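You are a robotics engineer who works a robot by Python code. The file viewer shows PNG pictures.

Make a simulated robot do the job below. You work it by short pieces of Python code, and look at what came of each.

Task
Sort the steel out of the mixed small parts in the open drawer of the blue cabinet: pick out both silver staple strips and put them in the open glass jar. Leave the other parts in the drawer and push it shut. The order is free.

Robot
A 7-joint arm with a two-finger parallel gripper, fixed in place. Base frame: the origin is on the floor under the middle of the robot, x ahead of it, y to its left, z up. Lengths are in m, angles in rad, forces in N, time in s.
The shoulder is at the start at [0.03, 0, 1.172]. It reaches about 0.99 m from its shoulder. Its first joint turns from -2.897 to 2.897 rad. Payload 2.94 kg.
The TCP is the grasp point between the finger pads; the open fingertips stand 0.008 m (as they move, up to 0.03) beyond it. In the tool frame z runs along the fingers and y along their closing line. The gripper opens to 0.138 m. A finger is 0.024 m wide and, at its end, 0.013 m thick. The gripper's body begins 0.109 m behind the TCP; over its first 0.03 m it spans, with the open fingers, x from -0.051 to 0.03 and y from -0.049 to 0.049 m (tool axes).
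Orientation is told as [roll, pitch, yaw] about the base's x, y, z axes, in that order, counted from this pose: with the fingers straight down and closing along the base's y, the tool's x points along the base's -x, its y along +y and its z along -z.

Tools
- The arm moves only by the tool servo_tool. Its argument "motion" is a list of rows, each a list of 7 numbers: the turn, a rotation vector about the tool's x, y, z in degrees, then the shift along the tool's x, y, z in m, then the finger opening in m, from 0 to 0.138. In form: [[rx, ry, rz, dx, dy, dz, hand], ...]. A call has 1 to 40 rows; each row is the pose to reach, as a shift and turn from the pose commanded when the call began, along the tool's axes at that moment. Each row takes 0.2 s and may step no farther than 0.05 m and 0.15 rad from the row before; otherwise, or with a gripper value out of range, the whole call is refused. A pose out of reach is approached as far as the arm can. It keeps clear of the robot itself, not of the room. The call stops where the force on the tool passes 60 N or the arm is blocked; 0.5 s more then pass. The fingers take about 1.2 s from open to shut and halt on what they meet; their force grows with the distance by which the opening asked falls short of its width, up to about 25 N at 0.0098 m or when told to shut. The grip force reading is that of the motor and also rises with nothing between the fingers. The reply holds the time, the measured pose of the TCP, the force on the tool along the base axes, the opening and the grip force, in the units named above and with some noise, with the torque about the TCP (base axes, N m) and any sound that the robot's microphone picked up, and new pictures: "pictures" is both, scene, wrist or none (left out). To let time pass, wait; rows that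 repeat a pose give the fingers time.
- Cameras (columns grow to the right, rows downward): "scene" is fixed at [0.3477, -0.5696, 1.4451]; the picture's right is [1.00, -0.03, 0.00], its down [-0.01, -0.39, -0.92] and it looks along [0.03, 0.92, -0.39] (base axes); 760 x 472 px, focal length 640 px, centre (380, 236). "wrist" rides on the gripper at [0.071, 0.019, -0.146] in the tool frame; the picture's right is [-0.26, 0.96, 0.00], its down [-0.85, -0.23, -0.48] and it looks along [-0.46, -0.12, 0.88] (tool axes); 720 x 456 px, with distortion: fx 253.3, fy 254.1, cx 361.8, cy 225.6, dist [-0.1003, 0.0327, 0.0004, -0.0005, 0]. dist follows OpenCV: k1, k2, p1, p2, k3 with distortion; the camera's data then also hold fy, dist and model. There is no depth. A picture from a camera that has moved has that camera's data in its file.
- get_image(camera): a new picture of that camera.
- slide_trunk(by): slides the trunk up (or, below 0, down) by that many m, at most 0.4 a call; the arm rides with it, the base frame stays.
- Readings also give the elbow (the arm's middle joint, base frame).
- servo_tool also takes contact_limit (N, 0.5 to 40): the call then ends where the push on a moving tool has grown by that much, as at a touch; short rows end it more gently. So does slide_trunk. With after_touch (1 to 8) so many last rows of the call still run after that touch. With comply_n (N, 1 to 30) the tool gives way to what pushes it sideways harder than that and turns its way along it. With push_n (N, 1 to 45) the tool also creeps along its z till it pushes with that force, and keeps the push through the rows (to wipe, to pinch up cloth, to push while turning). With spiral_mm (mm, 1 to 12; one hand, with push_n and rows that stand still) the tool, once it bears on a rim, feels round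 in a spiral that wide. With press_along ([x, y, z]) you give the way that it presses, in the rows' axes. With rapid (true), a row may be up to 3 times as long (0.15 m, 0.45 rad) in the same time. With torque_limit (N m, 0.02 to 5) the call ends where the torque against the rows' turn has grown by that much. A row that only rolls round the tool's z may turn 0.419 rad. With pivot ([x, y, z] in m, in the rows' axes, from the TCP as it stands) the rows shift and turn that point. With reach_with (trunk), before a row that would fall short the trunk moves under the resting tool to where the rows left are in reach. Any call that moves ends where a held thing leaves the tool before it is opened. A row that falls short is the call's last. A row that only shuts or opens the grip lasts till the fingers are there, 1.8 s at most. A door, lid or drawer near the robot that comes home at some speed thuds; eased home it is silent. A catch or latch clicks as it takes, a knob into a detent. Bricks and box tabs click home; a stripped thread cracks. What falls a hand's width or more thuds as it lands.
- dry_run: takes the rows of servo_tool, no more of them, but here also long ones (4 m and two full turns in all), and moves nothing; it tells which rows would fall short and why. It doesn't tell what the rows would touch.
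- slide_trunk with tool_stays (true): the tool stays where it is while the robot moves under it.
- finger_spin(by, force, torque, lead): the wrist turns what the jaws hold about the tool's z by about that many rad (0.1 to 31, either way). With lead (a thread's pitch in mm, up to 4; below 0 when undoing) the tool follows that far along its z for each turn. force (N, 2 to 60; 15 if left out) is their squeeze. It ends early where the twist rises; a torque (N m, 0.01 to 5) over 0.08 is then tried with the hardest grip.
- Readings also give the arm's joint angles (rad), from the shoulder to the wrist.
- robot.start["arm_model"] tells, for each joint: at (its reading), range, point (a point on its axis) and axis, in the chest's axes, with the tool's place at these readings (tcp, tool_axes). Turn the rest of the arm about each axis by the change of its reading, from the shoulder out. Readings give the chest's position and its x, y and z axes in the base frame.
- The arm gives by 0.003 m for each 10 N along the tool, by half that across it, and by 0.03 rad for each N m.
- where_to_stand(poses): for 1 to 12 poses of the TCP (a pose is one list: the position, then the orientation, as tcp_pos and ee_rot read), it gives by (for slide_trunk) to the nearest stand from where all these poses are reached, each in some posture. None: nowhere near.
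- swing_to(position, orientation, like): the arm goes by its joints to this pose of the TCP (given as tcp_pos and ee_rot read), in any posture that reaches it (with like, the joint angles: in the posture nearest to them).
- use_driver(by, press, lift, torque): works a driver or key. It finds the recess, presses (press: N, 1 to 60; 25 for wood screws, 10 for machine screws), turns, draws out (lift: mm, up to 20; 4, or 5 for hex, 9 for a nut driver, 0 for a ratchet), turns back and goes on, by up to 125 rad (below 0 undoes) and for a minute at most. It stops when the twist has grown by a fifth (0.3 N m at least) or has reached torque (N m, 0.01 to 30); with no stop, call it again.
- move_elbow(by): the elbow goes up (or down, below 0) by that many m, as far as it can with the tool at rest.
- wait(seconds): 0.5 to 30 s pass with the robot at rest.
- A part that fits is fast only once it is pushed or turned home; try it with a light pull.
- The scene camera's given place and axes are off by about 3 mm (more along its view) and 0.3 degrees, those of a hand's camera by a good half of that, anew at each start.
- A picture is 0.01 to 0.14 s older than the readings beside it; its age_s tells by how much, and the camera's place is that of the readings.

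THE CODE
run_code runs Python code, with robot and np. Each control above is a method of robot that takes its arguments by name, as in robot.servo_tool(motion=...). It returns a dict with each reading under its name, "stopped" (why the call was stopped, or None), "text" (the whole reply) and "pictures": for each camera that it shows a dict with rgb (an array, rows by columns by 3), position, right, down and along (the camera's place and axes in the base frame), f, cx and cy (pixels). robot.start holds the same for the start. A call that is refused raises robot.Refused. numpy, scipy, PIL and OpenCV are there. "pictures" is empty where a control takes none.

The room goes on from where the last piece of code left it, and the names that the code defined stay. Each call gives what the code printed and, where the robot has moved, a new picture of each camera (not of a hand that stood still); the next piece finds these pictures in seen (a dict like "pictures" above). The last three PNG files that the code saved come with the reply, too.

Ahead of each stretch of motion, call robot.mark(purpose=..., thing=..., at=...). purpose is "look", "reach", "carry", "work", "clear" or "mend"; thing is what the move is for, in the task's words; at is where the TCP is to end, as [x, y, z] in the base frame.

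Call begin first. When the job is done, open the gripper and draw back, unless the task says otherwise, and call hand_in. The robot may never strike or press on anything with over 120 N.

Request:
begin()

```text
The code runs in /workdir/runs/start0.
time: 0.0
tcp_pos: [0.3858, 0.1952, 1.2784]
ee_rot: [0.0, 0.001, 0.001]
force: [-0.1, -0.1, 0.8]
wrist_torque: [0.01, 0.01, 0.0]
finger_gap: 0.1379
gripper_force: 0.0
joint angles: [-0.468, 0.058, 0.038, 1.552, -0.002, 1.532, 0.506]
elbow: [0.0771, 0.0256, 1.5293]
trunk travel left (down, up): [-0.392, 0.061]
chest position: [-0.0001, -0.001, 1.1725]
chest axes: [[1.0, -0.0002, 0.0], [0.0002, 1.0, 0.0], [0.0, 0.0, 1.0]]
at 0 s; pictures: scene, wrist
```

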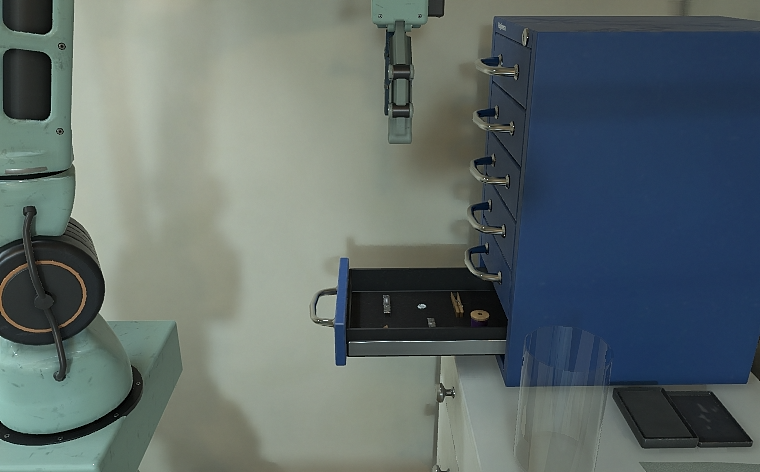

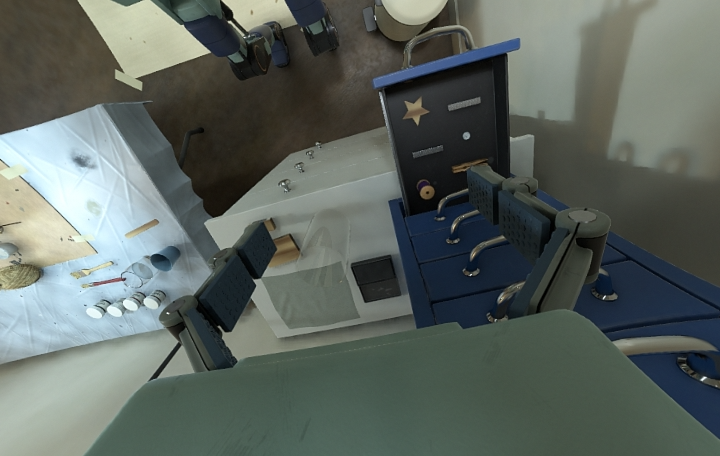

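```python
import numpy as np, cv2
from PIL import Image
s=robot.start
print({k:v for k,v in s.items() if k not in('pictures','text')})
for k,p in s['pictures'].items():
    print(k,{a:b for a,b in p.items() if a!='rgb'})
def crop(p,box,sc,name):
    im=Image.fromarray(p['rgb']).crop(box)
    im=im.resize((int(im.width*sc),int(im.height*sc)),Image.BICUBIC); im.save(name)
S0=s['pictures']['scene'];W0=s['pictures']['wrist']
crop(S0,(300,230,540,390),5,'a.png')
crop(W0,(350,10,560,240),5,'b.png')
crop(S0,(480,300,760,472),4,'c.png')
```

```text
{'stopped': None, 'time': 0.0, 'tcp_pos': [0.3858, 0.1952, 1.2784], 'ee_rot': [0.0, 0.001, 0.001], 'force': [-0.1, -0.1, 0.8], 'wrist_torque': [0.01, 0.01, 0.0], 'finger_gap': 0.1379, 'gripper_force': 0.0, 'joint angles': [-0.468, 0.058, 0.038, 1.552, -0.002, 1.532, 0.506], 'elbow': [0.0771, 0.0256, 1.5293], 'trunk travel left (down, up)': [-0.392, 0.061], 'chest position': [-0.0001, -0.001, 1.1725], 'chest axes': [[1.0, -0.0002, 0.0], [0.0002, 1.0, 0.0], [0.0, 0.0, 1.0]], 'arm_model': {'at': [-0.46757, 0.05742, 0.03822, 1.55125, -0.00227, 1.53292, 0.50615], 'range': [[-2.86234, 2.86234], [-1.46608, 2.05949], [-2.56563, 2.56563], [0.03491, 2.56563], [-2.86234, 2.86234], [-2.00713, 2.00713], [-3.00197, 3.00197]], 'point': [[0.03, 0.0, -0.14], [0.03, 0.0, 0.0], [0.0355, 0.0028, 0.1078], [0.0783, 0.0259, 0.3574], [0.1774, 0.0806, 0.3874], [0.3854, 0.1959, 0.3784], [0.3854, 0.1959, 0.3084]], 'axis': [[0.0, 0.0, -1.0], [-0.4507, 0.8927, 0.0], [0.0512, 0.0259, 0.9984], [-0.4844, 0.8748, 0.0022], [0.8742, 0.4842, -0.0378], [-0.4845, 0.8748, -0.0001], [0.0001, 0.0, -1.0]], 'slides': [False, False, False, False, False, False, False], 'tcp': [0.3855, 0.1959, 0.1064], 'tool_axes': [[-1.0, 0.0003, -0.0001], [0.0003, 1.0, 0.0], [0.0001, 0.0, -1.0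]]}}
scene {'position': array([ 0.3477, -0.5696,  1.4451]), 'right': array([ 0.9996, -0.0271,  0.    ]), 'down': array([-0.0105, -0.3862, -0.9224]), 'along': array([ 0.025 ,  0.922 , -0.3863]), 'f': 640.4, 'cx': 380.0, 'cy': 236.0, 'age_s': 0.032}
wrist {'position': array([0.314 , 0.214 , 1.4234]), 'right': array([ 2.636e-01,  9.646e-01, -5.000e-04]), 'down': array([ 0.8484, -0.2316,  0.4759]), 'along': array([ 0.459 , -0.1259, -0.8795]), 'f': 253.3, 'cx': 361.8, 'cy': 225.6, 'fy': 254.1, 'dist': array([-0.1003,  0.0327,  0.0004, -0.0005,  0.    ]), 'model': 'radial', 'age_s': 0.041}
at 0 s; pictures: a.png, b.png, c.png
```

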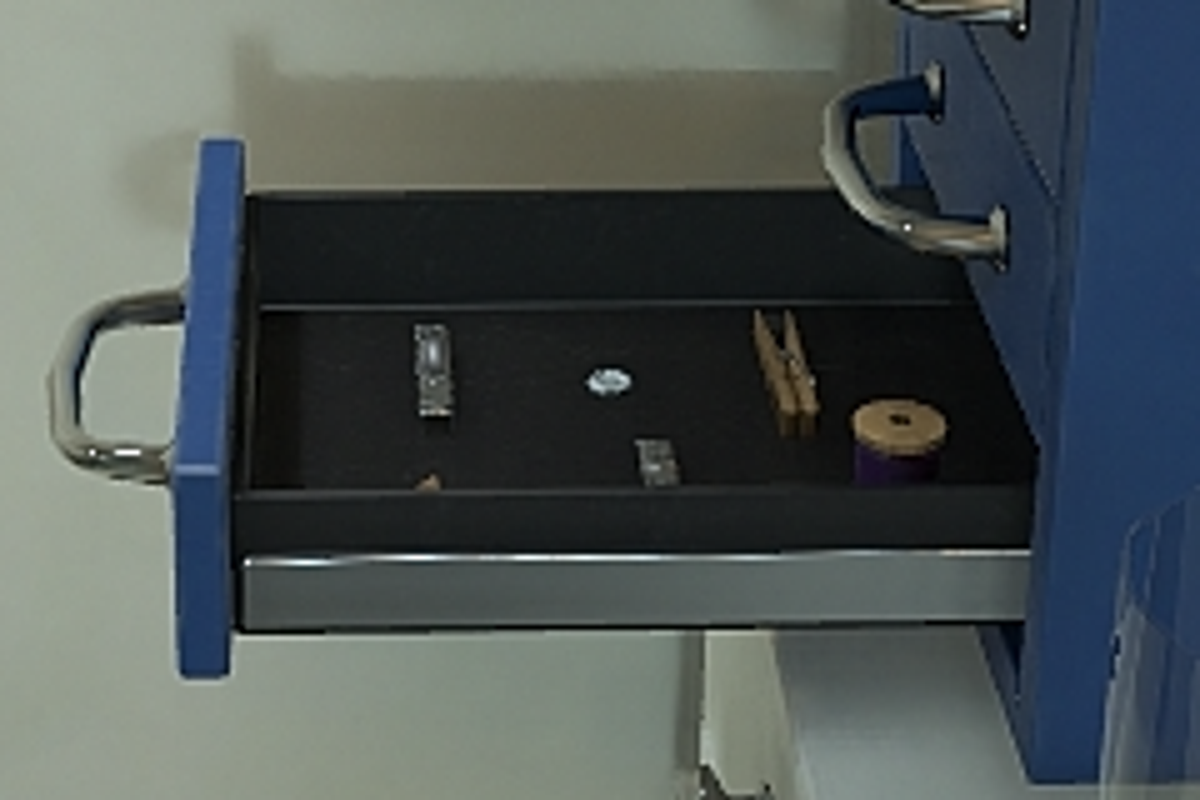

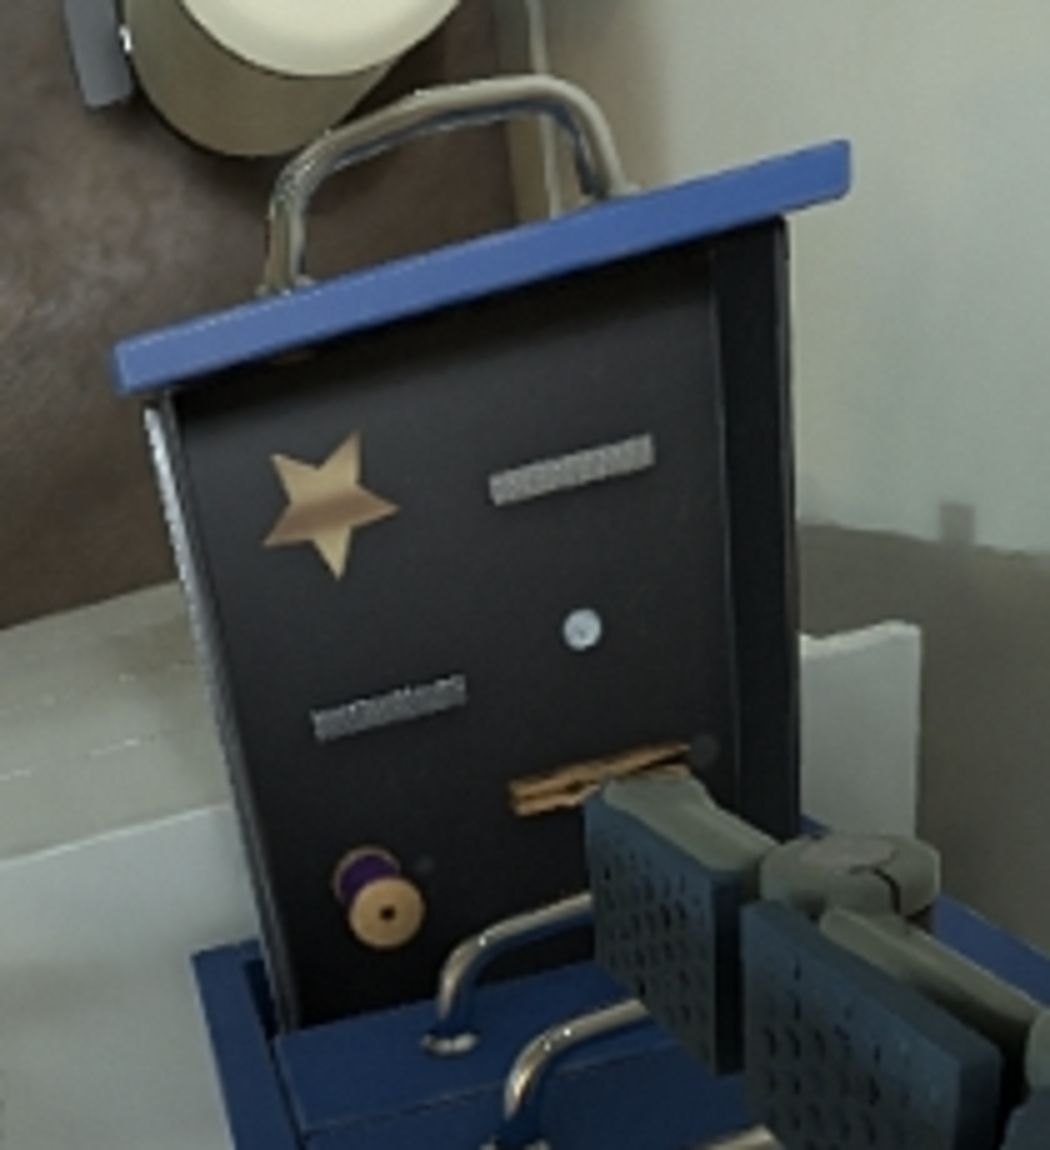

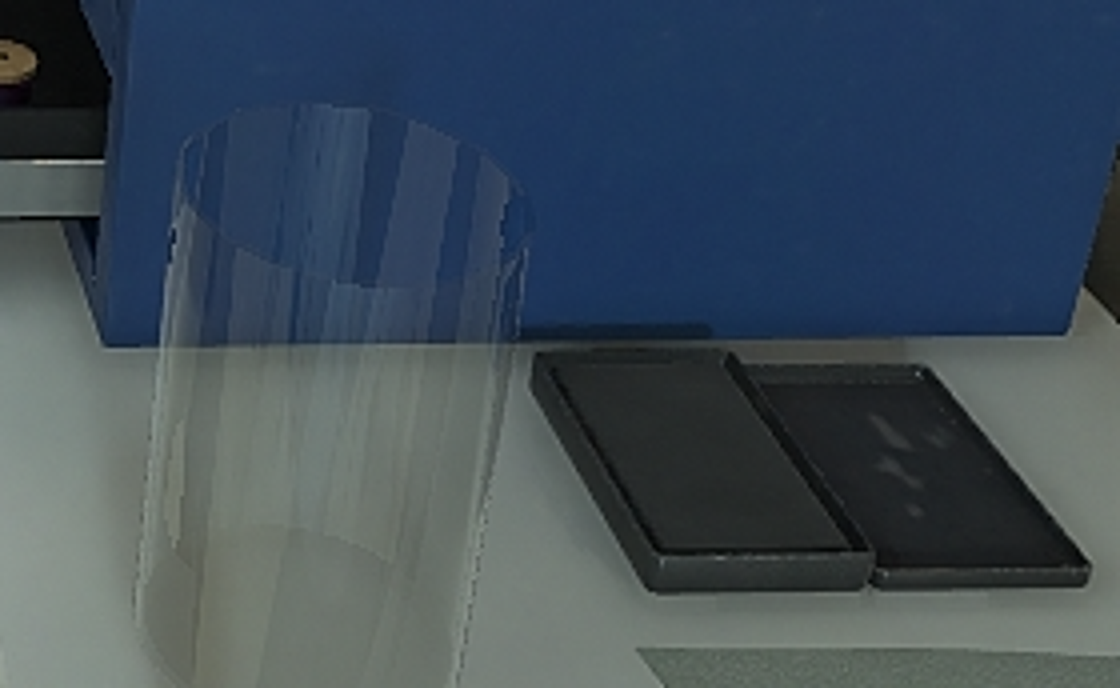

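```python
def ray(p,u,v):
    if 'dist' in p:
        K=np.array([[p['f'],0,p['cx']],[0,p['fy'],p['cy']],[0,0,1]])
        x,y=cv2.undistortPointsIter(np.array([[[u,v]]],float),K,np.array(p['dist']),None,None,(3,100,1e-9))[0,0]
    else:
        x,y=(u-p['cx'])/p['f'],(v-p['cy'])/p['f']
    d=x*np.array(p['right'])+y*np.array(p['down'])+np.array(p['along'])
    return np.array(p['position']),d/np.linalg.norm(d)
def tri(*rs):
    A=np.zeros((3,3));b=np.zeros(3)
    for o,d in rs:
        M=np.eye(3)-np.outer(d,d);A+=M;b+=M@o
    X=np.linalg.solve(A,b)
    return X.round(4),[round(float(np.linalg.norm(np.cross(X-o,d))),4) for o,d in rs]
def onz(p,u,v,z):
    o,d=ray(p,u,v);return (o+d*(z-o[2])/d[2]).round(4)
def proj(p,X):
    X=np.array(X)-p['position'];c=np.array([X@p['right'],X@p['down'],X@p['along']])
    if 'dist' in p:
        K=np.array([[p['f'],0,p['cx']],[0,p['fy'],p['cy']],[0,0,1]])
        return cv2.projectPoints(c[None],np.zeros(3),np.zeros(3),K,np.array(p['dist']))[0][0,0]
    return np.array([p['cx']+p['f']*c[0]/c[2],p['cy']+p['f']*c[1]/c[2]])
sa=lambda x,y:(300+x/5,230+y/5)
wb=lambda x,y:(350+x/5,10+y/5)
pairs={'button':((608,381),(582,629)),'A far':((432,326),(652,450)),'A near':((436,413),(492,491)),'B far':((652,440),(465,688)),'spool top':((900,420),(387,912)),
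'front far top out':((203,140),(848,141)),'front far top in':((243,140),(849,180)),'front near top out':((175,468),(114,347)),'front near top in':((219,468),(122,393)),
'h5 near base':((1000,238),(448,1043)),'star tip':((432,476),(398,508)),'side far top':((250,193),(785,218)),'floor far corner':((262,308),(714,258)),'peg near':((797,412),(513,798))}
for k,(a,b) in pairs.items():
    print(k,tri(ray(S0,*sa(*a)),ray(W0,*wb(*b))))
crop(W0,(240,170,440,350),5,'a.png')
g=W0['rgb'][170:350,240:440].astype(float); g=np.clip((g-70)*3.0,0,255).astype(np.uint8)
Image.fromarray(g).resize((1000,900),Image.BICUBIC).save('b.png')
crop(S0,(360,0,560,300),3.5,'c.png')
```

```text
button (array([0.4436, 0.3942, 0.9096]), [0.0016, 0.0016])
A far (array([0.3837, 0.4245, 0.9156]), [0.0022, 0.0022])
A near (array([0.3833, 0.3635, 0.9155]), [0.0018, 0.0018])
B far (array([0.4536, 0.3437, 0.9154]), [0.0015, 0.0015])
spool top (array([0.5244, 0.2928, 0.9506]), [0.0015, 0.0015])
front far top out (array([0.3029, 0.4697, 0.9679]), [0.0027, 0.0027])
front far top in (array([0.3152, 0.4704, 0.9673]), [0.0046, 0.0046])
front near top out (array([0.3028, 0.2355, 0.9714]), [0.0018, 0.0018])
front near top in (array([0.3159, 0.2347, 0.9717]), [0.0013, 0.0013])
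h5 near base (array([0.5531, 0.297 , 1.0113]), [0.0003, 0.0003])
star tip (array([0.3809, 0.3287, 0.912 ]), [0.0016, 0.0016])
side far top (array([0.3193, 0.4579, 0.9523]), [0.0029, 0.0029])
floor far corner (array([0.3246, 0.4549, 0.9079]), [0.0013, 0.0013])
peg near (array([0.5029, 0.357 , 0.9174]), [0.0017, 0.0017])
at 0 s; pictures: a.png, b.png, c.png
```

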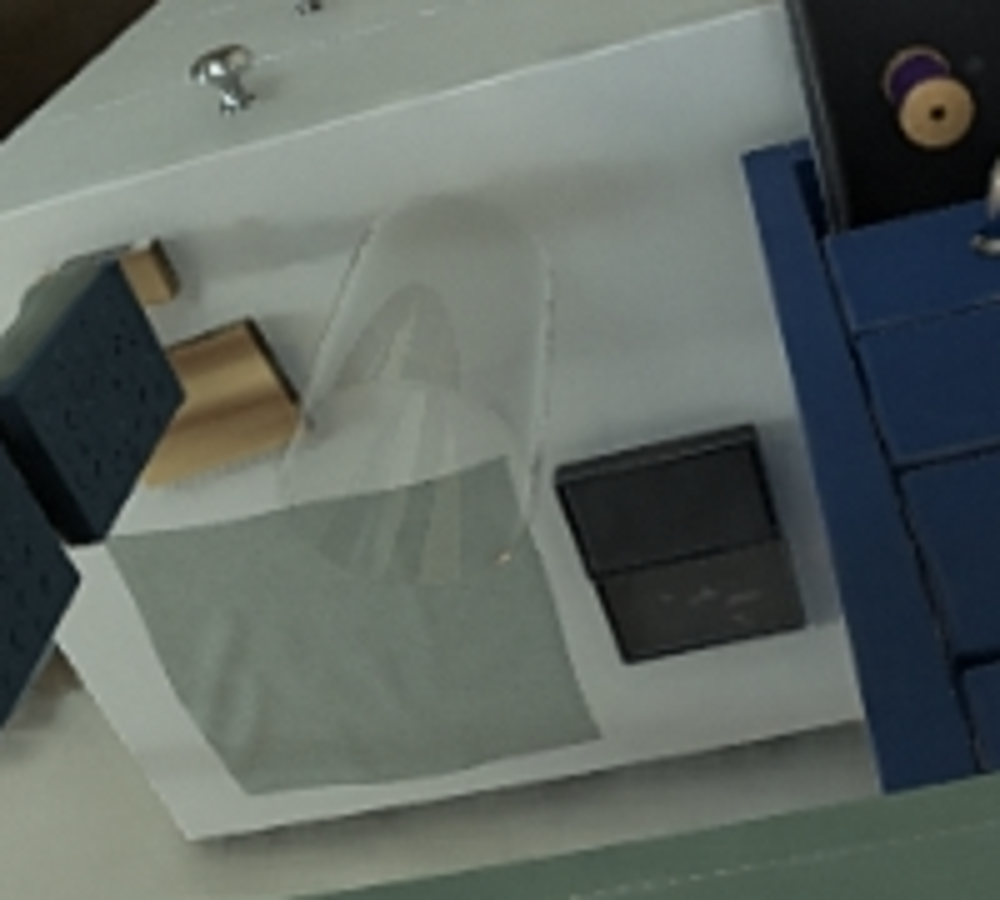

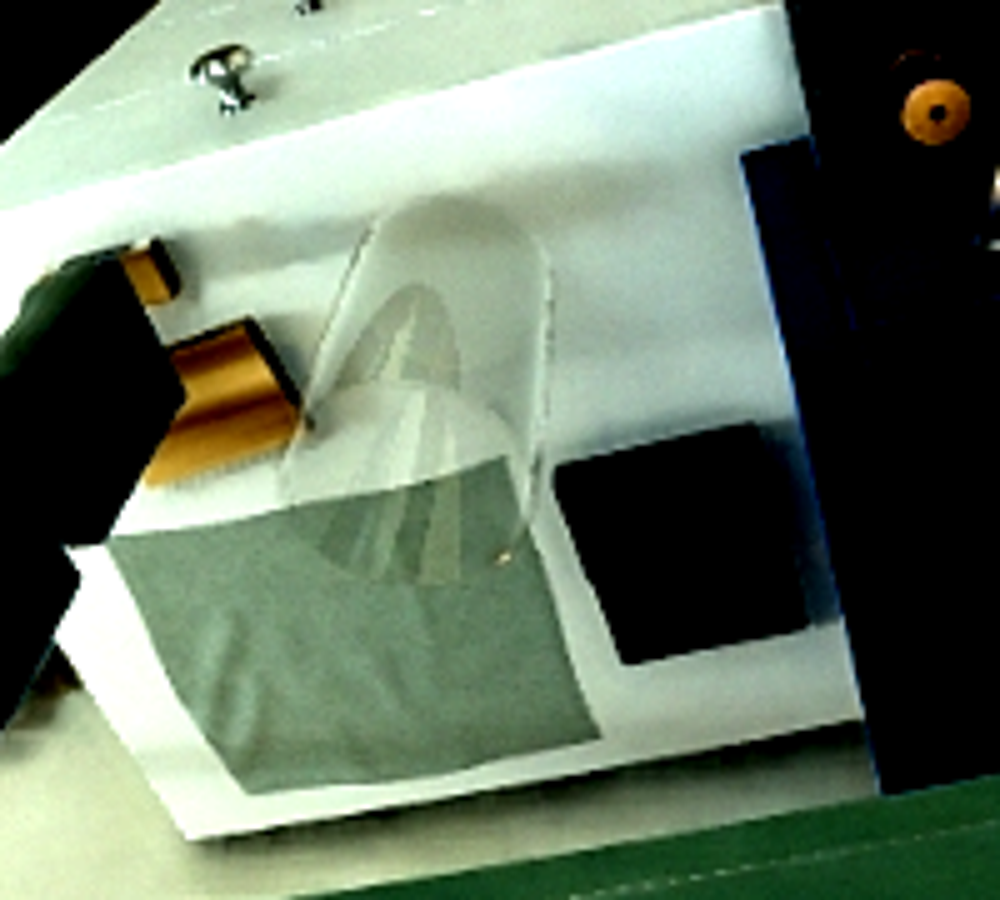

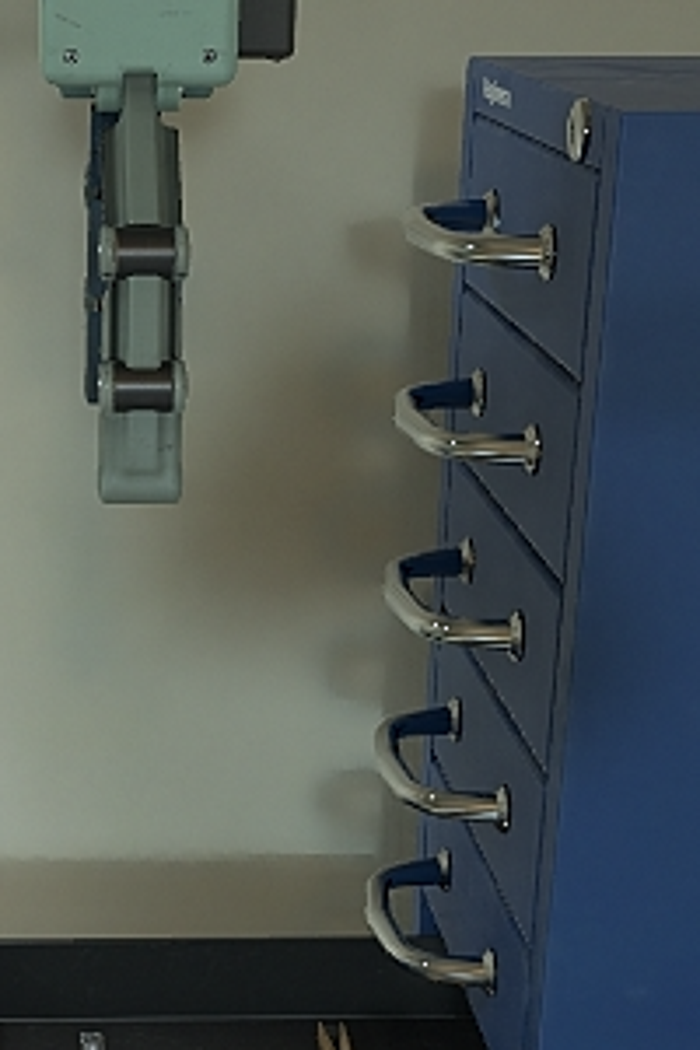

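```python
from scipy.optimize import least_squares
sc=lambda x,y:(480+x/4,300+y/4)
wa=lambda x,y:(240+x/5,170+y/5)
s3=lambda x,y:(360+x/3.5,y/3.5)
print('cab corner',tri(ray(S0,*sc(104,346)),ray(W0,*wa(742,156))))
print('pad corner',tri(ray(S0,*sc(1090,566)),ray(W0,*wa(624,663))))
print('cloth corner',tri(ray(S0,*sc(636,648)),ray(W0,*wa(506,456))))
rimS=[sc(*q) for q in [(180,150),(230,115),(310,103),(410,120),(480,155),(525,200),(528,245),(490,275),(420,288),(340,283),(250,252),(190,205)]]
rimW=[wa(*q) for q in [(400,381),(460,392),(505,425),(530,480),(505,557),(440,586),(380,580),(320,553),(281,490),(305,430),(340,395)]]
def res(q):
    r=[]
    for p,L in((S0,rimS),(W0,rimW)):
        for u,v in L:
            o,d=ray(p,u,v);X=o+d*(q[2]-o[2])/d[2];r.append(np.hypot(X[0]-q[0],X[1]-q[1])-q[3])
    return r
f=least_squares(res,[0.57,0.09,1.0,0.05]);print(f.x,np.round(f.fun,4))
for q in[(405,215),(394,405),(385,580),(375,745),(365,905)]:
    o,d=ray(S0,*s3(*q));print('handle',(o+d*(0.37-o[1])/d[1]).round(4))
for q in[(622,113)]:
    o,d=ray(S0,*s3(*q));print('top',(o+d*(0.22-o[1])/d[1]).round(4))
for k,q in {'B near':(315,725),'B far':(465,688),'A near':(492,491),'A far':(652,450)}.items():print(k,onz(W0,*wb(*q),0.9155))
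print('near wall',onz(W0,*wb(170,398),0.953),onz(W0,*wb(298,1025),0.953),onz(S0,*sa(240,490),0.953),onz(S0,*sa(1030,482),0.953))
print('handle',tri(ray(S0,*sa(62,385)),ray(W0,*wb(425,108))))
print(proj(S0,[0.3858,0.1952-0.075,1.2704]),s3(140,502))
```

```text
cab corner (array([0.555 , 0.2128, 0.8737]), [0.0003, 0.0003])
pad corner (array([0.8466, 0.0773, 0.8812]), [0.0003, 0.0003])
cloth corner (array([0.6904, 0.0535, 0.873 ]), [0.0005, 0.0005])
[0.58341531 0.06061482 1.03781384 0.04885838] [ 0.0017  0.0008  0.0006 -0.0003 -0.0014 -0.      0.0013  0.0011 -0.
 -0.0001 -0.0004  0.0004  0.0004  0.001  -0.0002 -0.0019 -0.0001  0.0006
 -0.0008  0.0006  0.0005 -0.0031 -0.0006]
handle [0.5105 0.37   1.3213]
handle [0.5103 0.37   1.243 ]
handle [0.5107 0.37   1.1663]
handle [0.5104 0.37   1.0894]
handle [0.5099 0.37   1.0102]
top [0.5565 0.22   1.3745]
B near [0.4515 0.2825 0.9155]
B far [0.452  0.3435 0.9155]
A near [0.3815 0.3634 0.9155]
A far [0.3815 0.4243 0.9155]
near wall [0.3203 0.2506 0.953 ] [0.5616 0.2488 0.953 ] [0.3226 0.2536 0.953 ] [0.5575 0.2518 0.953 ]
handle (array([0.2596, 0.3523, 0.9347]), [0.0027, 0.0027])
[397.62847784 139.94697869] (400.0, 143.42857142857142)
at 0 s; pictures: none, as the robot has not moved
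```

```python
from scipy.spatial.transform import Rotation as Rot, Slerp
from scipy.interpolate import PchipInterpolator
R0=np.diag([-1.,1,-1])
def Rof(rpy):return Rot.from_euler('xyz',rpy).as_matrix()@R0
def Ry(yaw,tilt=0): # tilt>0: fingers point toward +x
    return Rot.from_euler('y',-tilt,degrees=True).as_matrix()@Rot.from_euler('z',yaw,degrees=True).as_matrix()@R0
st={'p':np.array([0.3855,0.1952,1.2786]),'R':Rof([0,0,0]),'g':0.138}
def show(r):
    print({k:v for k,v in r.items() if k not in('pictures','text','chest axes','trunk travel left (down, up)')})
def rows_of(poses):
    return [[*map(float,Rot.from_matrix(st['R'].T@R).as_rotvec(degrees=True)),*map(float,st['R'].T@(np.array(p)-st['p'])),float(g)] for p,R,g in poses]
def path(wps,v=0.035,w=0.11,nmin=3):
    W=[(st['p'],st['R'],st['g'])]+[(np.array(p,float),R,g) for p,R,g in wps]
    t=[0]
    for a,b in zip(W,W[1:]):
        t.append(t[-1]+max(np.linalg.norm(b[0]-a[0])/v,Rot.from_matrix(a[1].T@b[1]).magnitude()/w,1e-2))
    P=PchipInterpolator(t,np.array([x[0] for x in W]));Sl=Slerp(t,Rot.from_matrix([x[1] for x in W]))
    n=max(nmin,int(np.ceil(t[-1]))+2)
    sp=np.minimum(1,np.minimum(np.arange(1,n+1),np.arange(n,0,-1))/3);ss=np.minimum(np.cumsum(sp)/sp.sum()*t[-1],t[-1])
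    return [(P(x),Sl(x).as_matrix(),float(np.interp(x,t,[q[2] for q in W]))) for x in ss]
def run(poses,**kw):
    r=robot.servo_tool(motion=rows_of(poses),**kw)
    if r['stopped']: st.update(p=np.array(r['tcp_pos']),R=Rof(r['ee_rot']),g=poses[-1][2]);print(r['text'])
    else: st.update(p=np.array(poses[-1][0]),R=poses[-1][1],g=poses[-1][2]);show(r)
    return r
P=path([([0.382,0.37,1.12],Ry(80),0.04),([0.382,0.394,1.01],Ry(90),0.036)])
d=robot.dry_run(motion=rows_of(P));print(len(P),d['text'])
```

```text
18 every row is in reach
at 0 s; pictures: scene, wrist
```

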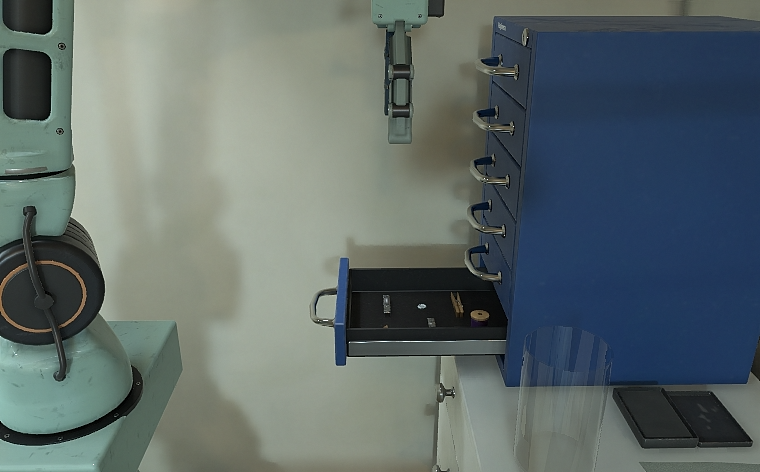

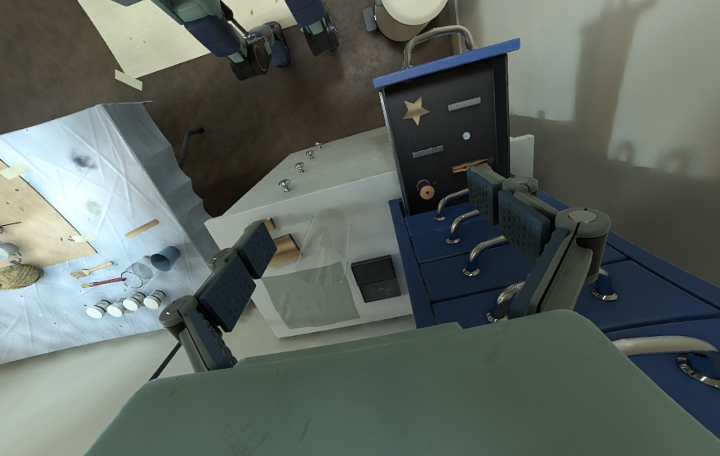

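```python
robot.mark(purpose='reach',thing='first silver staple strip',at=[0.382,0.394,0.94])
r=run(P,pictures='both')
S1,W1=r['pictures']['scene'],r['pictures']['wrist']
crop(S1,(280,60,540,380),3.5,'a.png');crop(W1,(220,60,520,320),4,'b.png')
```

```text
{'stopped': None, 'time': 4.1, 'tcp_pos': [0.3811, 0.3948, 1.0097], 'ee_rot': [-0.003, -0.001, 1.569], 'force': [0.0, 0.3, -0.2], 'wrist_torque': [0.02, 0.02, 0.01], 'finger_gap': 0.0368, 'gripper_force': 0.1, 'joint angles': [-0.616, 0.588, 0.316, 1.62, -0.213, 0.963, -0.565], 'elbow': [0.211, 0.1379, 1.4516], "joints allow a turn about the tool's z of": [4.538, -2.967], 'chest position': [-0.0001, -0.0008, 1.1725]}
at 4 s; pictures: scene, wrist, a.png, b.png
```

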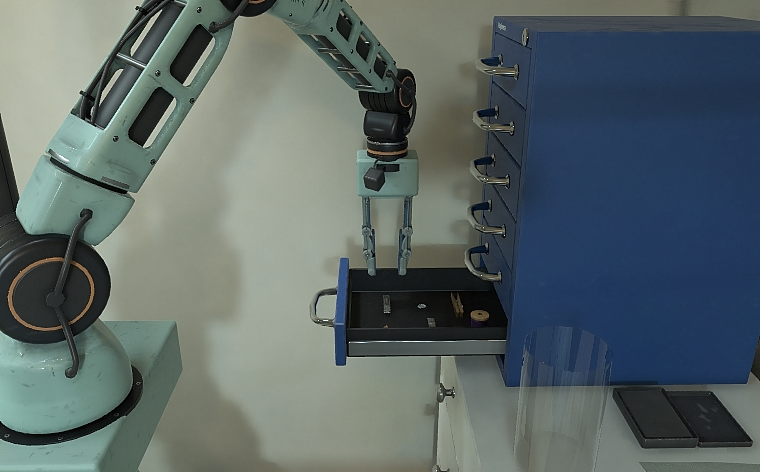

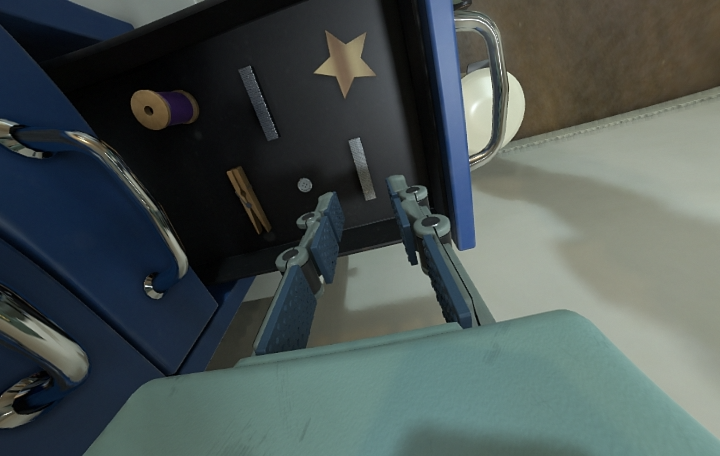

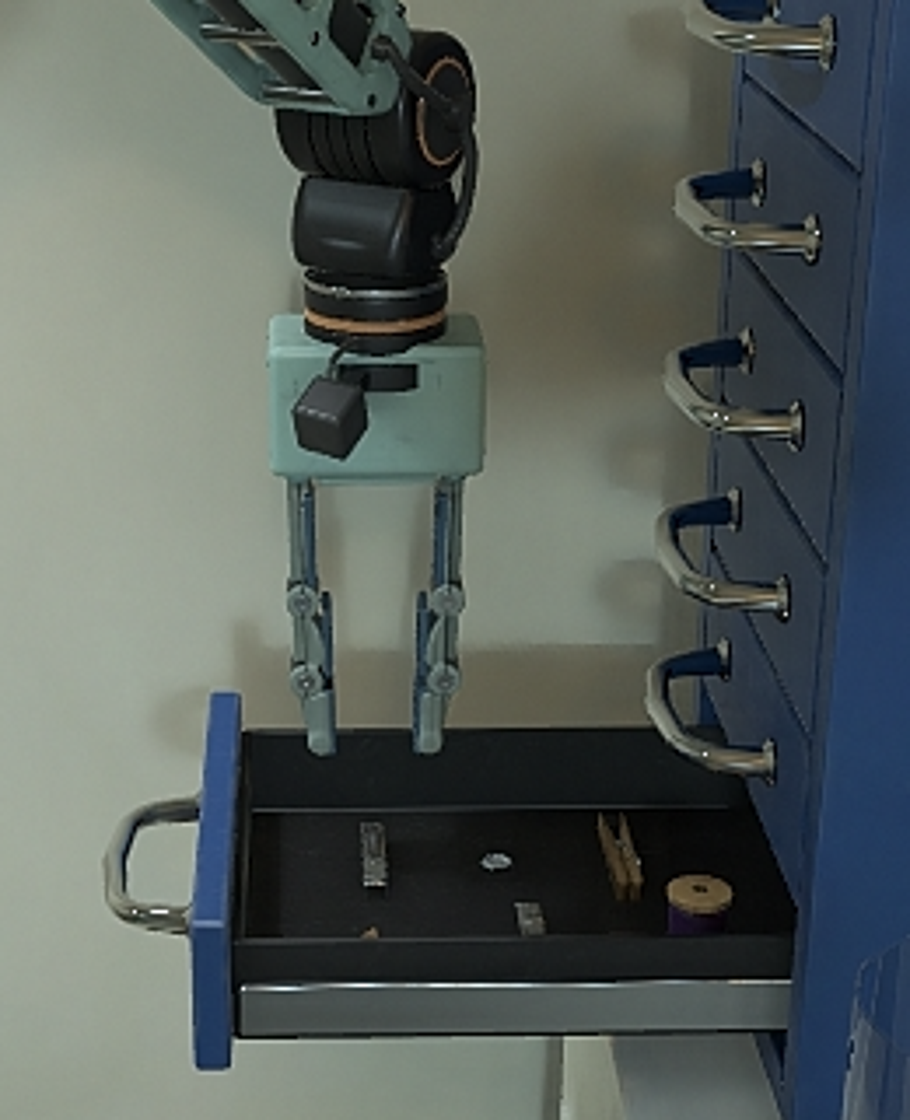

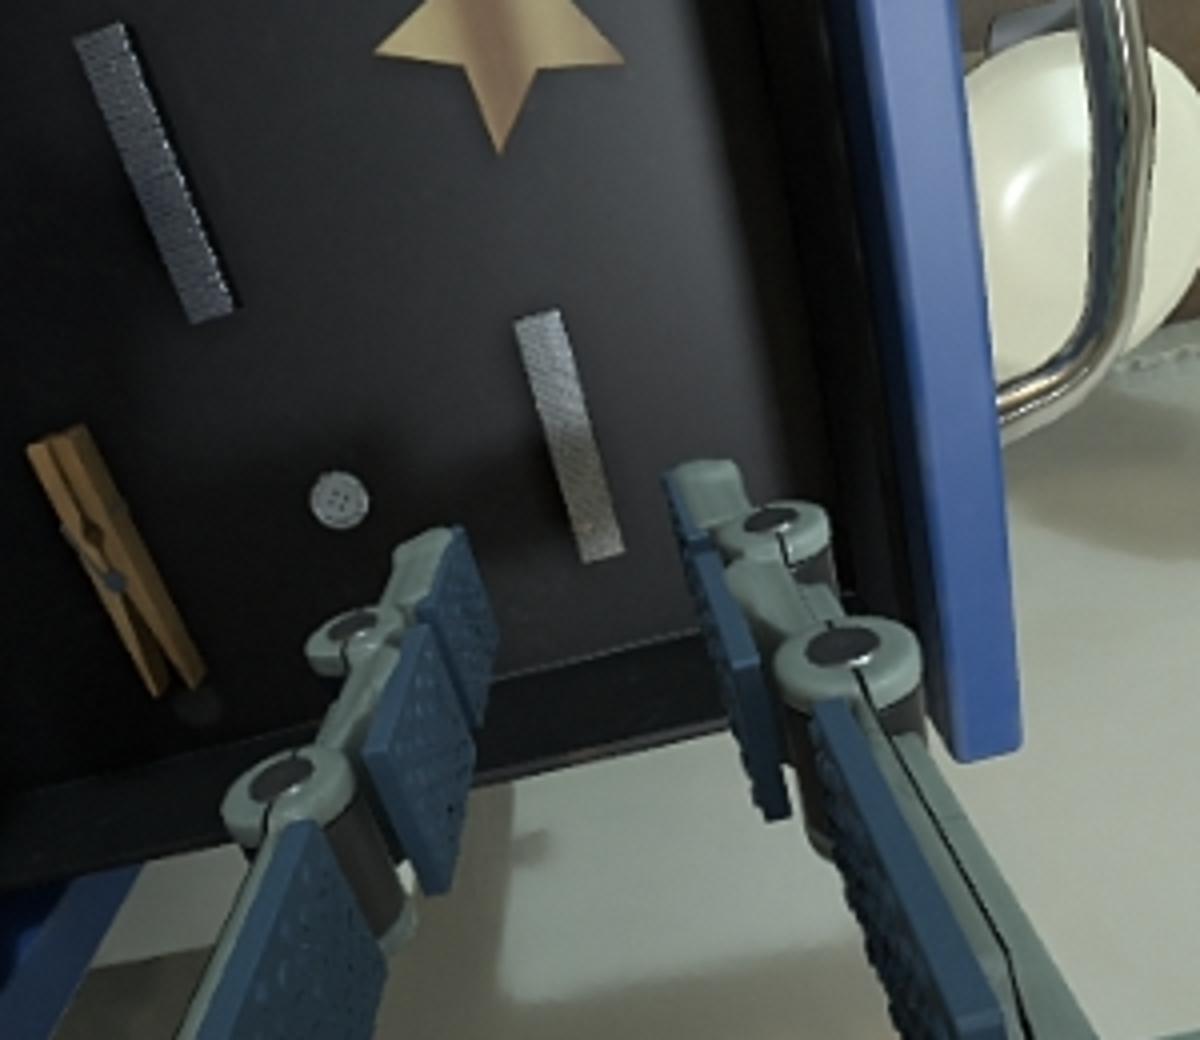

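```python
w1=lambda x,y:(220+x/4,60+y/4)
s1=lambda x,y:(280+x/3.5,60+y/3.5)
for off in (0,-0.5):
  print('off',off)
  o=lambda q:(q[0]+off,q[1]+off)
  for k,(a,b,c) in {'button':((608,381),(582,629),(339,500)),'A far':((432,326),(652,450),(604,557)),'A near':((436,413),(492,491),(536,315)),'B far':((652,440),(465,688),(214,318)),'star tip':((432,476),(398,508),(500,156)),'B near':(None,(315,725),(98,31))}.items():
    rs=[ray(W0,*o(wb(*b))),ray(W1,*o(w1(*c)))]
    print(k,tri(*rs), tri(*rs,ray(S0,*o(sa(*a)))) if a else '', tri(rs[1],ray(S0,*o(sa(*a)))) if a else '')
  # fingertip inner near corners
  for a,b in(((335,753),(662,474)),((416,753),(463,527))):
    print('tip',tri(ray(S1,*o(s1(*a))),ray(W1,*o(w1(*b)))))
    oo,d=ray(W1,*o(w1(*b)));print('  wrist only',oo+d*(0.3948-0.012-oo[1])/d[1])
    oo,d=ray(S1,*o(s1(*a)));print('  scene only',oo+d*(0.3948-0.012-oo[1])/d[1])
crop(S1,(350,240,450,340),10,'a.png')
```

```text
off 0
button (array([0.4368, 0.3871, 0.9253]), [0.0018, 0.0018]) (array([0.4424, 0.3918, 0.9105]), [0.0018, 0.0027, 0.0027]) (array([0.4425, 0.39  , 0.9114]), [0.0024, 0.0024])
A far (array([0.375 , 0.4025, 0.9641]), [0.0016, 0.0016]) (array([0.3819, 0.4221, 0.9169]), [0.0017, 0.0037, 0.0039]) (array([0.3821, 0.4198, 0.9182]), [0.0036, 0.0036])
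A near (array([0.3764, 0.3531, 0.9511]), [0.0004, 0.0004]) (array([0.3815, 0.3604, 0.9177]), [0.0023, 0.0036, 0.0033]) (array([0.3817, 0.3582, 0.9186]), [0.0031, 0.0031])
B far (array([0.4459, 0.3383, 0.9326]), [0.0015, 0.0015]) (array([0.4522, 0.3408, 0.9171]), [0.0023, 0.0028, 0.0025]) (array([0.4524, 0.3388, 0.9177]), [0.0022, 0.0022])
star tip (array([0.3761, 0.3238, 0.9339]), [0.0004, 0.0004]) (array([0.3794, 0.3259, 0.9143]), [0.0022, 0.003, 0.0029]) (array([0.3796, 0.3241, 0.9149]), [0.0026, 0.0026])
B near (array([0.4462, 0.28  , 0.931 ]), [0.0011, 0.0011])  
tip (array([0.3631, 0.3826, 0.9761]), [0.0034, 0.0034])
  wrist only [0.35971964 0.3828     0.97592625]
  scene only [0.36642699 0.3828     0.97590436]
tip (array([0.4018, 0.3841, 0.974 ]), [0.0031, 0.0031])
  wrist only [0.39809923 0.3828     0.97658426]
  scene only [0.40477665 0.3828     0.97539244]
off -0.5
button (array([0.4341, 0.384 , 0.9329]), [0.0012, 0.0012]) (array([0.4414, 0.3905, 0.9123]), [0.002, 0.0022, 0.0026]) (array([0.4418, 0.3888, 0.9132]), [0.0021, 0.0021])
A far (array([0.3769, 0.4109, 0.942 ]), [0.0015, 0.0015]) (array([0.3812, 0.4206, 0.9187]), [0.0019, 0.0029, 0.0037]) (array([0.3817, 0.4184, 0.92  ]), [0.0031, 0.0031])
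A near (array([0.3765, 0.3535, 0.9462]), [0.0002, 0.0002]) (array([0.3809, 0.3594, 0.9191]), [0.0023, 0.0028, 0.0031]) (array([0.3813, 0.3574, 0.92  ]), [0.0026, 0.0026])
B far (array([0.4448, 0.3373, 0.9345]), [0.0009, 0.0009]) (array([0.4513, 0.3399, 0.9186]), [0.0024, 0.0022, 0.0025]) (array([0.4518, 0.3381, 0.9192]), [0.0019, 0.0019])
star tip (array([0.376 , 0.3235, 0.9311]), [0.0002, 0.0002]) (array([0.3788, 0.3252, 0.9156]), [0.0021, 0.0022, 0.0027]) (array([0.3793, 0.3236, 0.9161]), [0.0021, 0.0021])
B near (array([0.4456, 0.2795, 0.9313]), [0.0004, 0.0004])  
tip (array([0.3628, 0.3817, 0.9774]), [0.0028, 0.0028])
  wrist only [0.35998393 0.3828     0.97453498]
  scene only [0.36560205 0.3828     0.97683584]
tip (array([0.4013, 0.383 , 0.9755]), [0.0027, 0.0027])
  wrist only [0.39863793 0.3828     0.97516173]
  scene only [0.40393703 0.3828     0.97632511]
at 4 s; pictures: a.png
```

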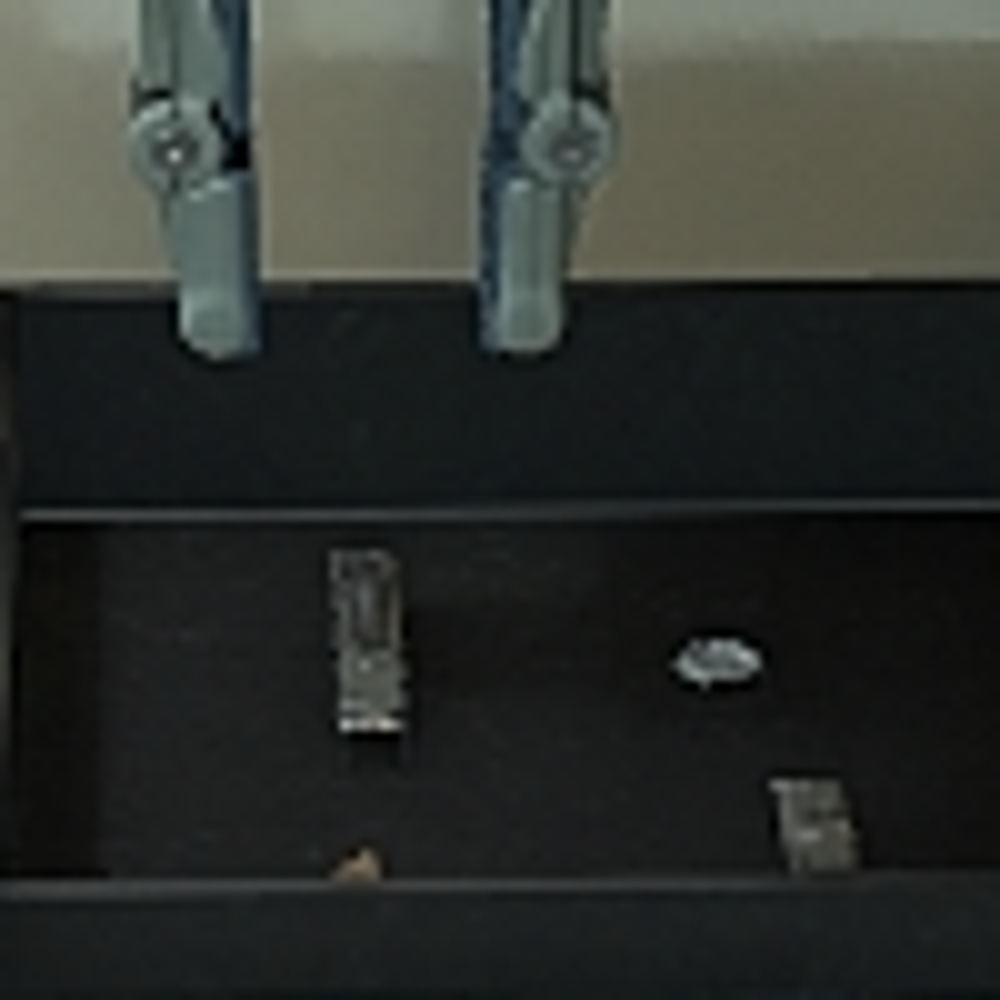

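```python
robot.mark(purpose='reach',thing='first silver staple strip',at=[0.3815,0.391,0.942])
r=run(path([([0.3815,0.391,0.953],Ry(90),0.036)],v=0.025))
P=[(np.array([0.3815,0.391,z]),Ry(90),0.036) for z in np.arange(0.951,0.932,-0.002)]
r=run(P,contact_limit=2.5,pictures='both')
S2,W2=r['pictures']['scene'],r['pictures']['wrist']
crop(S2,(350,250,450,350),10,'a.png');crop(W2,(270,110,470,290),5,'b.png')
```

```text
{'stopped': None, 'time': 5.5, 'tcp_pos': [0.3804, 0.3925, 0.9529], 'ee_rot': [-0.001, 0.001, 1.569], 'force': [-0.1, 0.4, -0.2], 'wrist_torque': [0.0, 0.03, 0.01], 'finger_gap': 0.0368, 'gripper_force': 0.0, 'joint angles': [-0.627, 0.672, 0.293, 1.665, -0.246, 0.84, -0.545], 'elbow': [0.2265, 0.1546, 1.4316], "joints allow a turn about the tool's z of": [4.538, -2.967], 'chest position': [0.0, -0.0009, 1.1725]}
time: 7.2
tcp_pos: [0.3818, 0.3916, 0.9457]
ee_rot: [-0.001, -0.001, 1.569]
force: [-0.6, 0.8, 0.7]
wrist_torque: [-0.01, -0.01, 0.03]
finger_gap: 0.0368
gripper_force: 0.0
joint angles: [-0.628, 0.684, 0.29, 1.669, -0.25, 0.824, -0.543]
elbow: [0.2286, 0.1574, 1.4293]
joints allow a turn about the tool's z of: [4.538, -2.967]
trunk travel left (down, up): [-0.392, 0.061]
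chest position: [-0.0001, -0.001, 1.1724]
chest axes: [[1.0, 0.0, 0.0], [0.0, 1.0, 0.0], [0.0, 0.0, 1.0]]
stopped in row 6: the force on the tool changed by as much as was asked; the commanded pose now lies on the row's line, as far along as the tool got
at 7 s; pictures: scene, wrist, a.png, b.png
```

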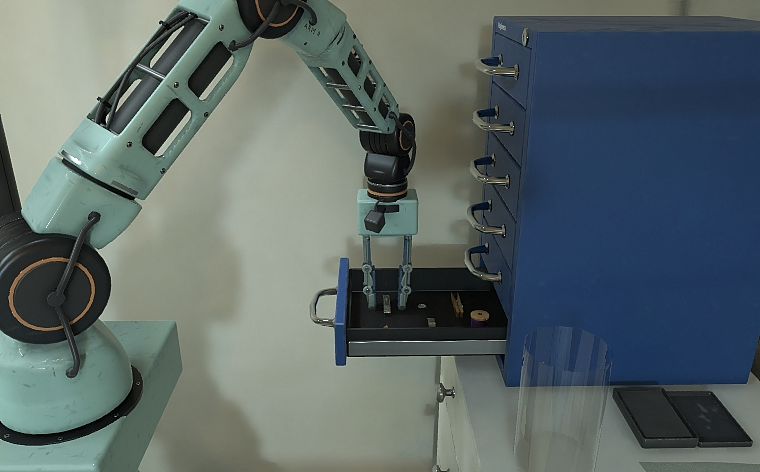

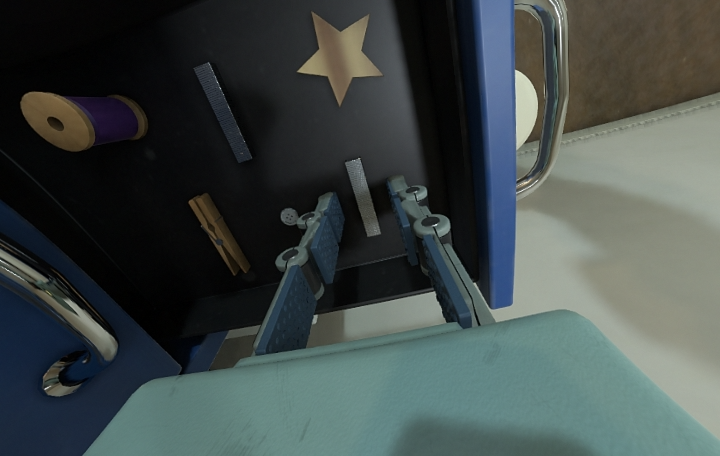

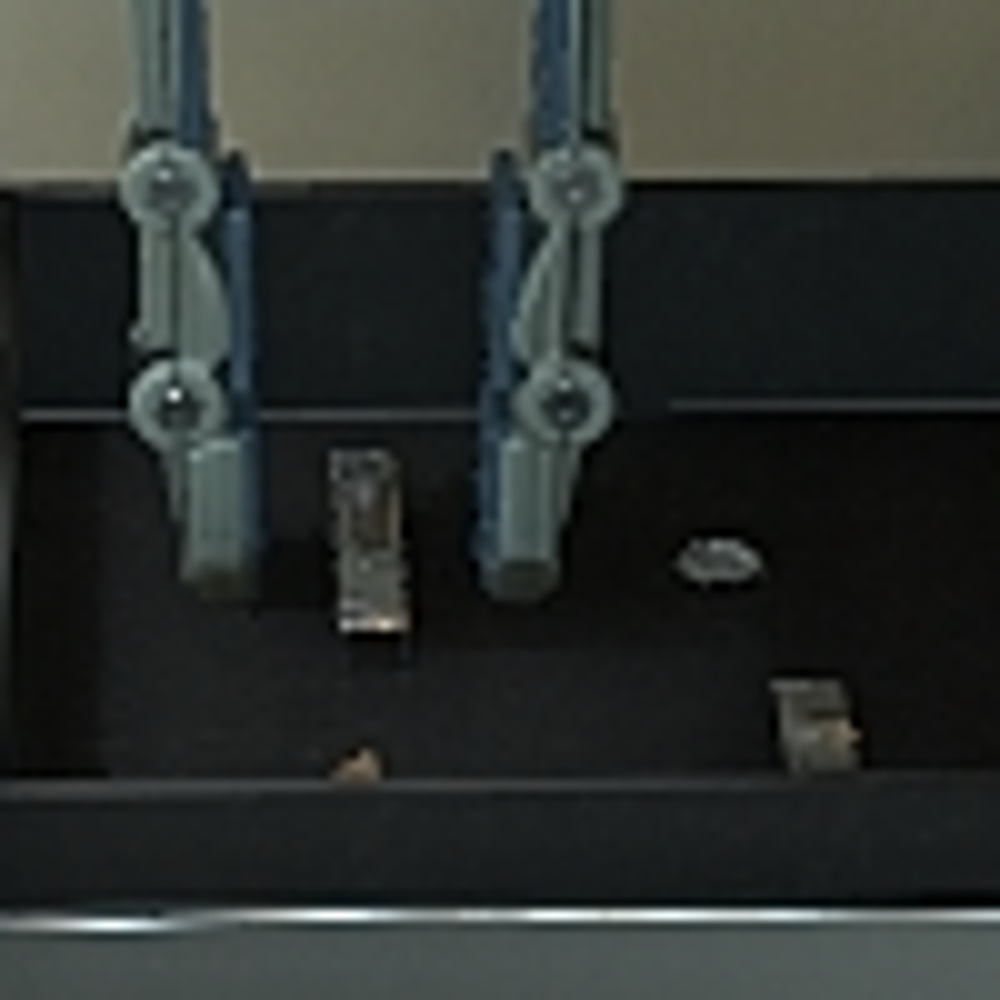

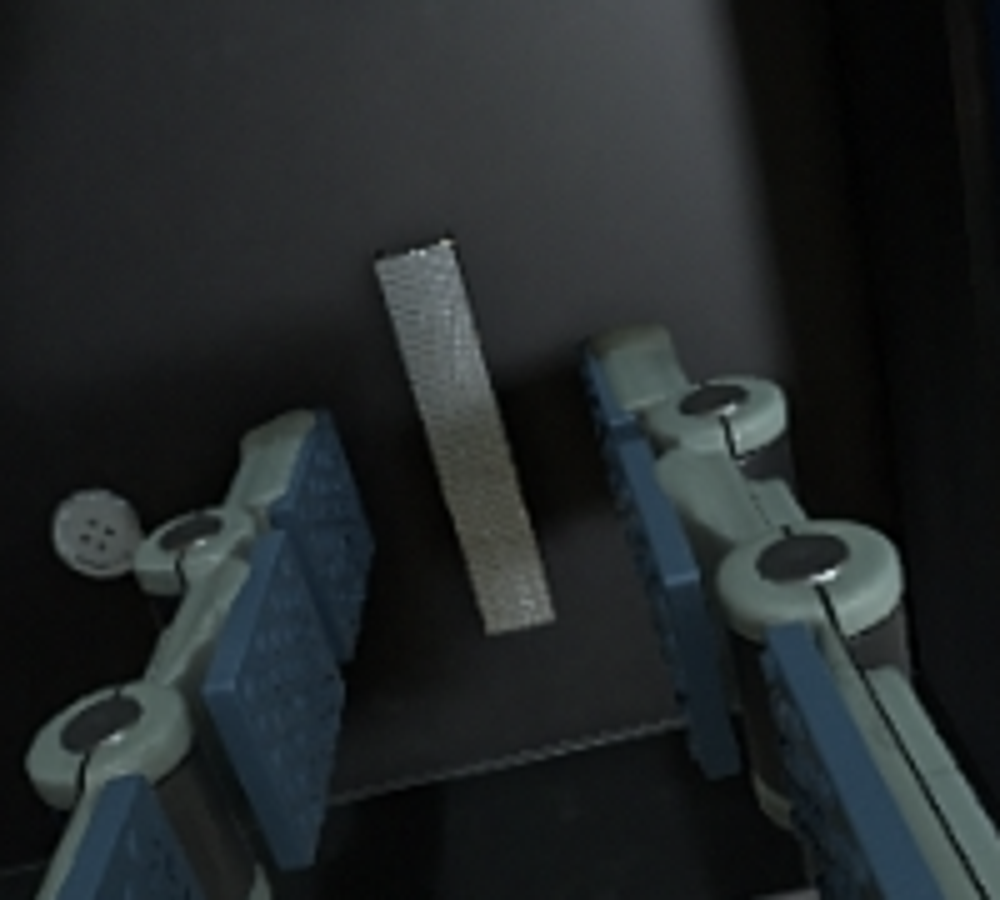

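```python
st.update(p=np.array([0.3815,0.391,0.9457]),R=Ry(90))
r=run([(np.array([0.3815,0.391,0.946]),Ry(90),0.004)],pictures='both')
S3,W3=r['pictures']['scene'],r['pictures']['wrist']
crop(S3,(330,200,450,350),7,'a.png');crop(W3,(270,110,470,290),5,'b.png')
```

```text
{'stopped': None, 'time': 8.0, 'tcp_pos': [0.3818, 0.3916, 0.9456], 'ee_rot': [-0.001, -0.001, 1.569], 'force': [0.5, 1.1, 1.2], 'wrist_torque': [0.0, 0.0, 0.03], 'finger_gap': 0.0109, 'gripper_force': 15.7, 'joint angles': [-0.628, 0.684, 0.29, 1.669, -0.25, 0.824, -0.543], 'elbow': [0.2286, 0.1574, 1.4293], "joints allow a turn about the tool's z of": [4.538, -2.967], 'chest position': [-0.0001, -0.001, 1.1725]}
at 8 s; pictures: scene, wrist, a.png, b.png
```

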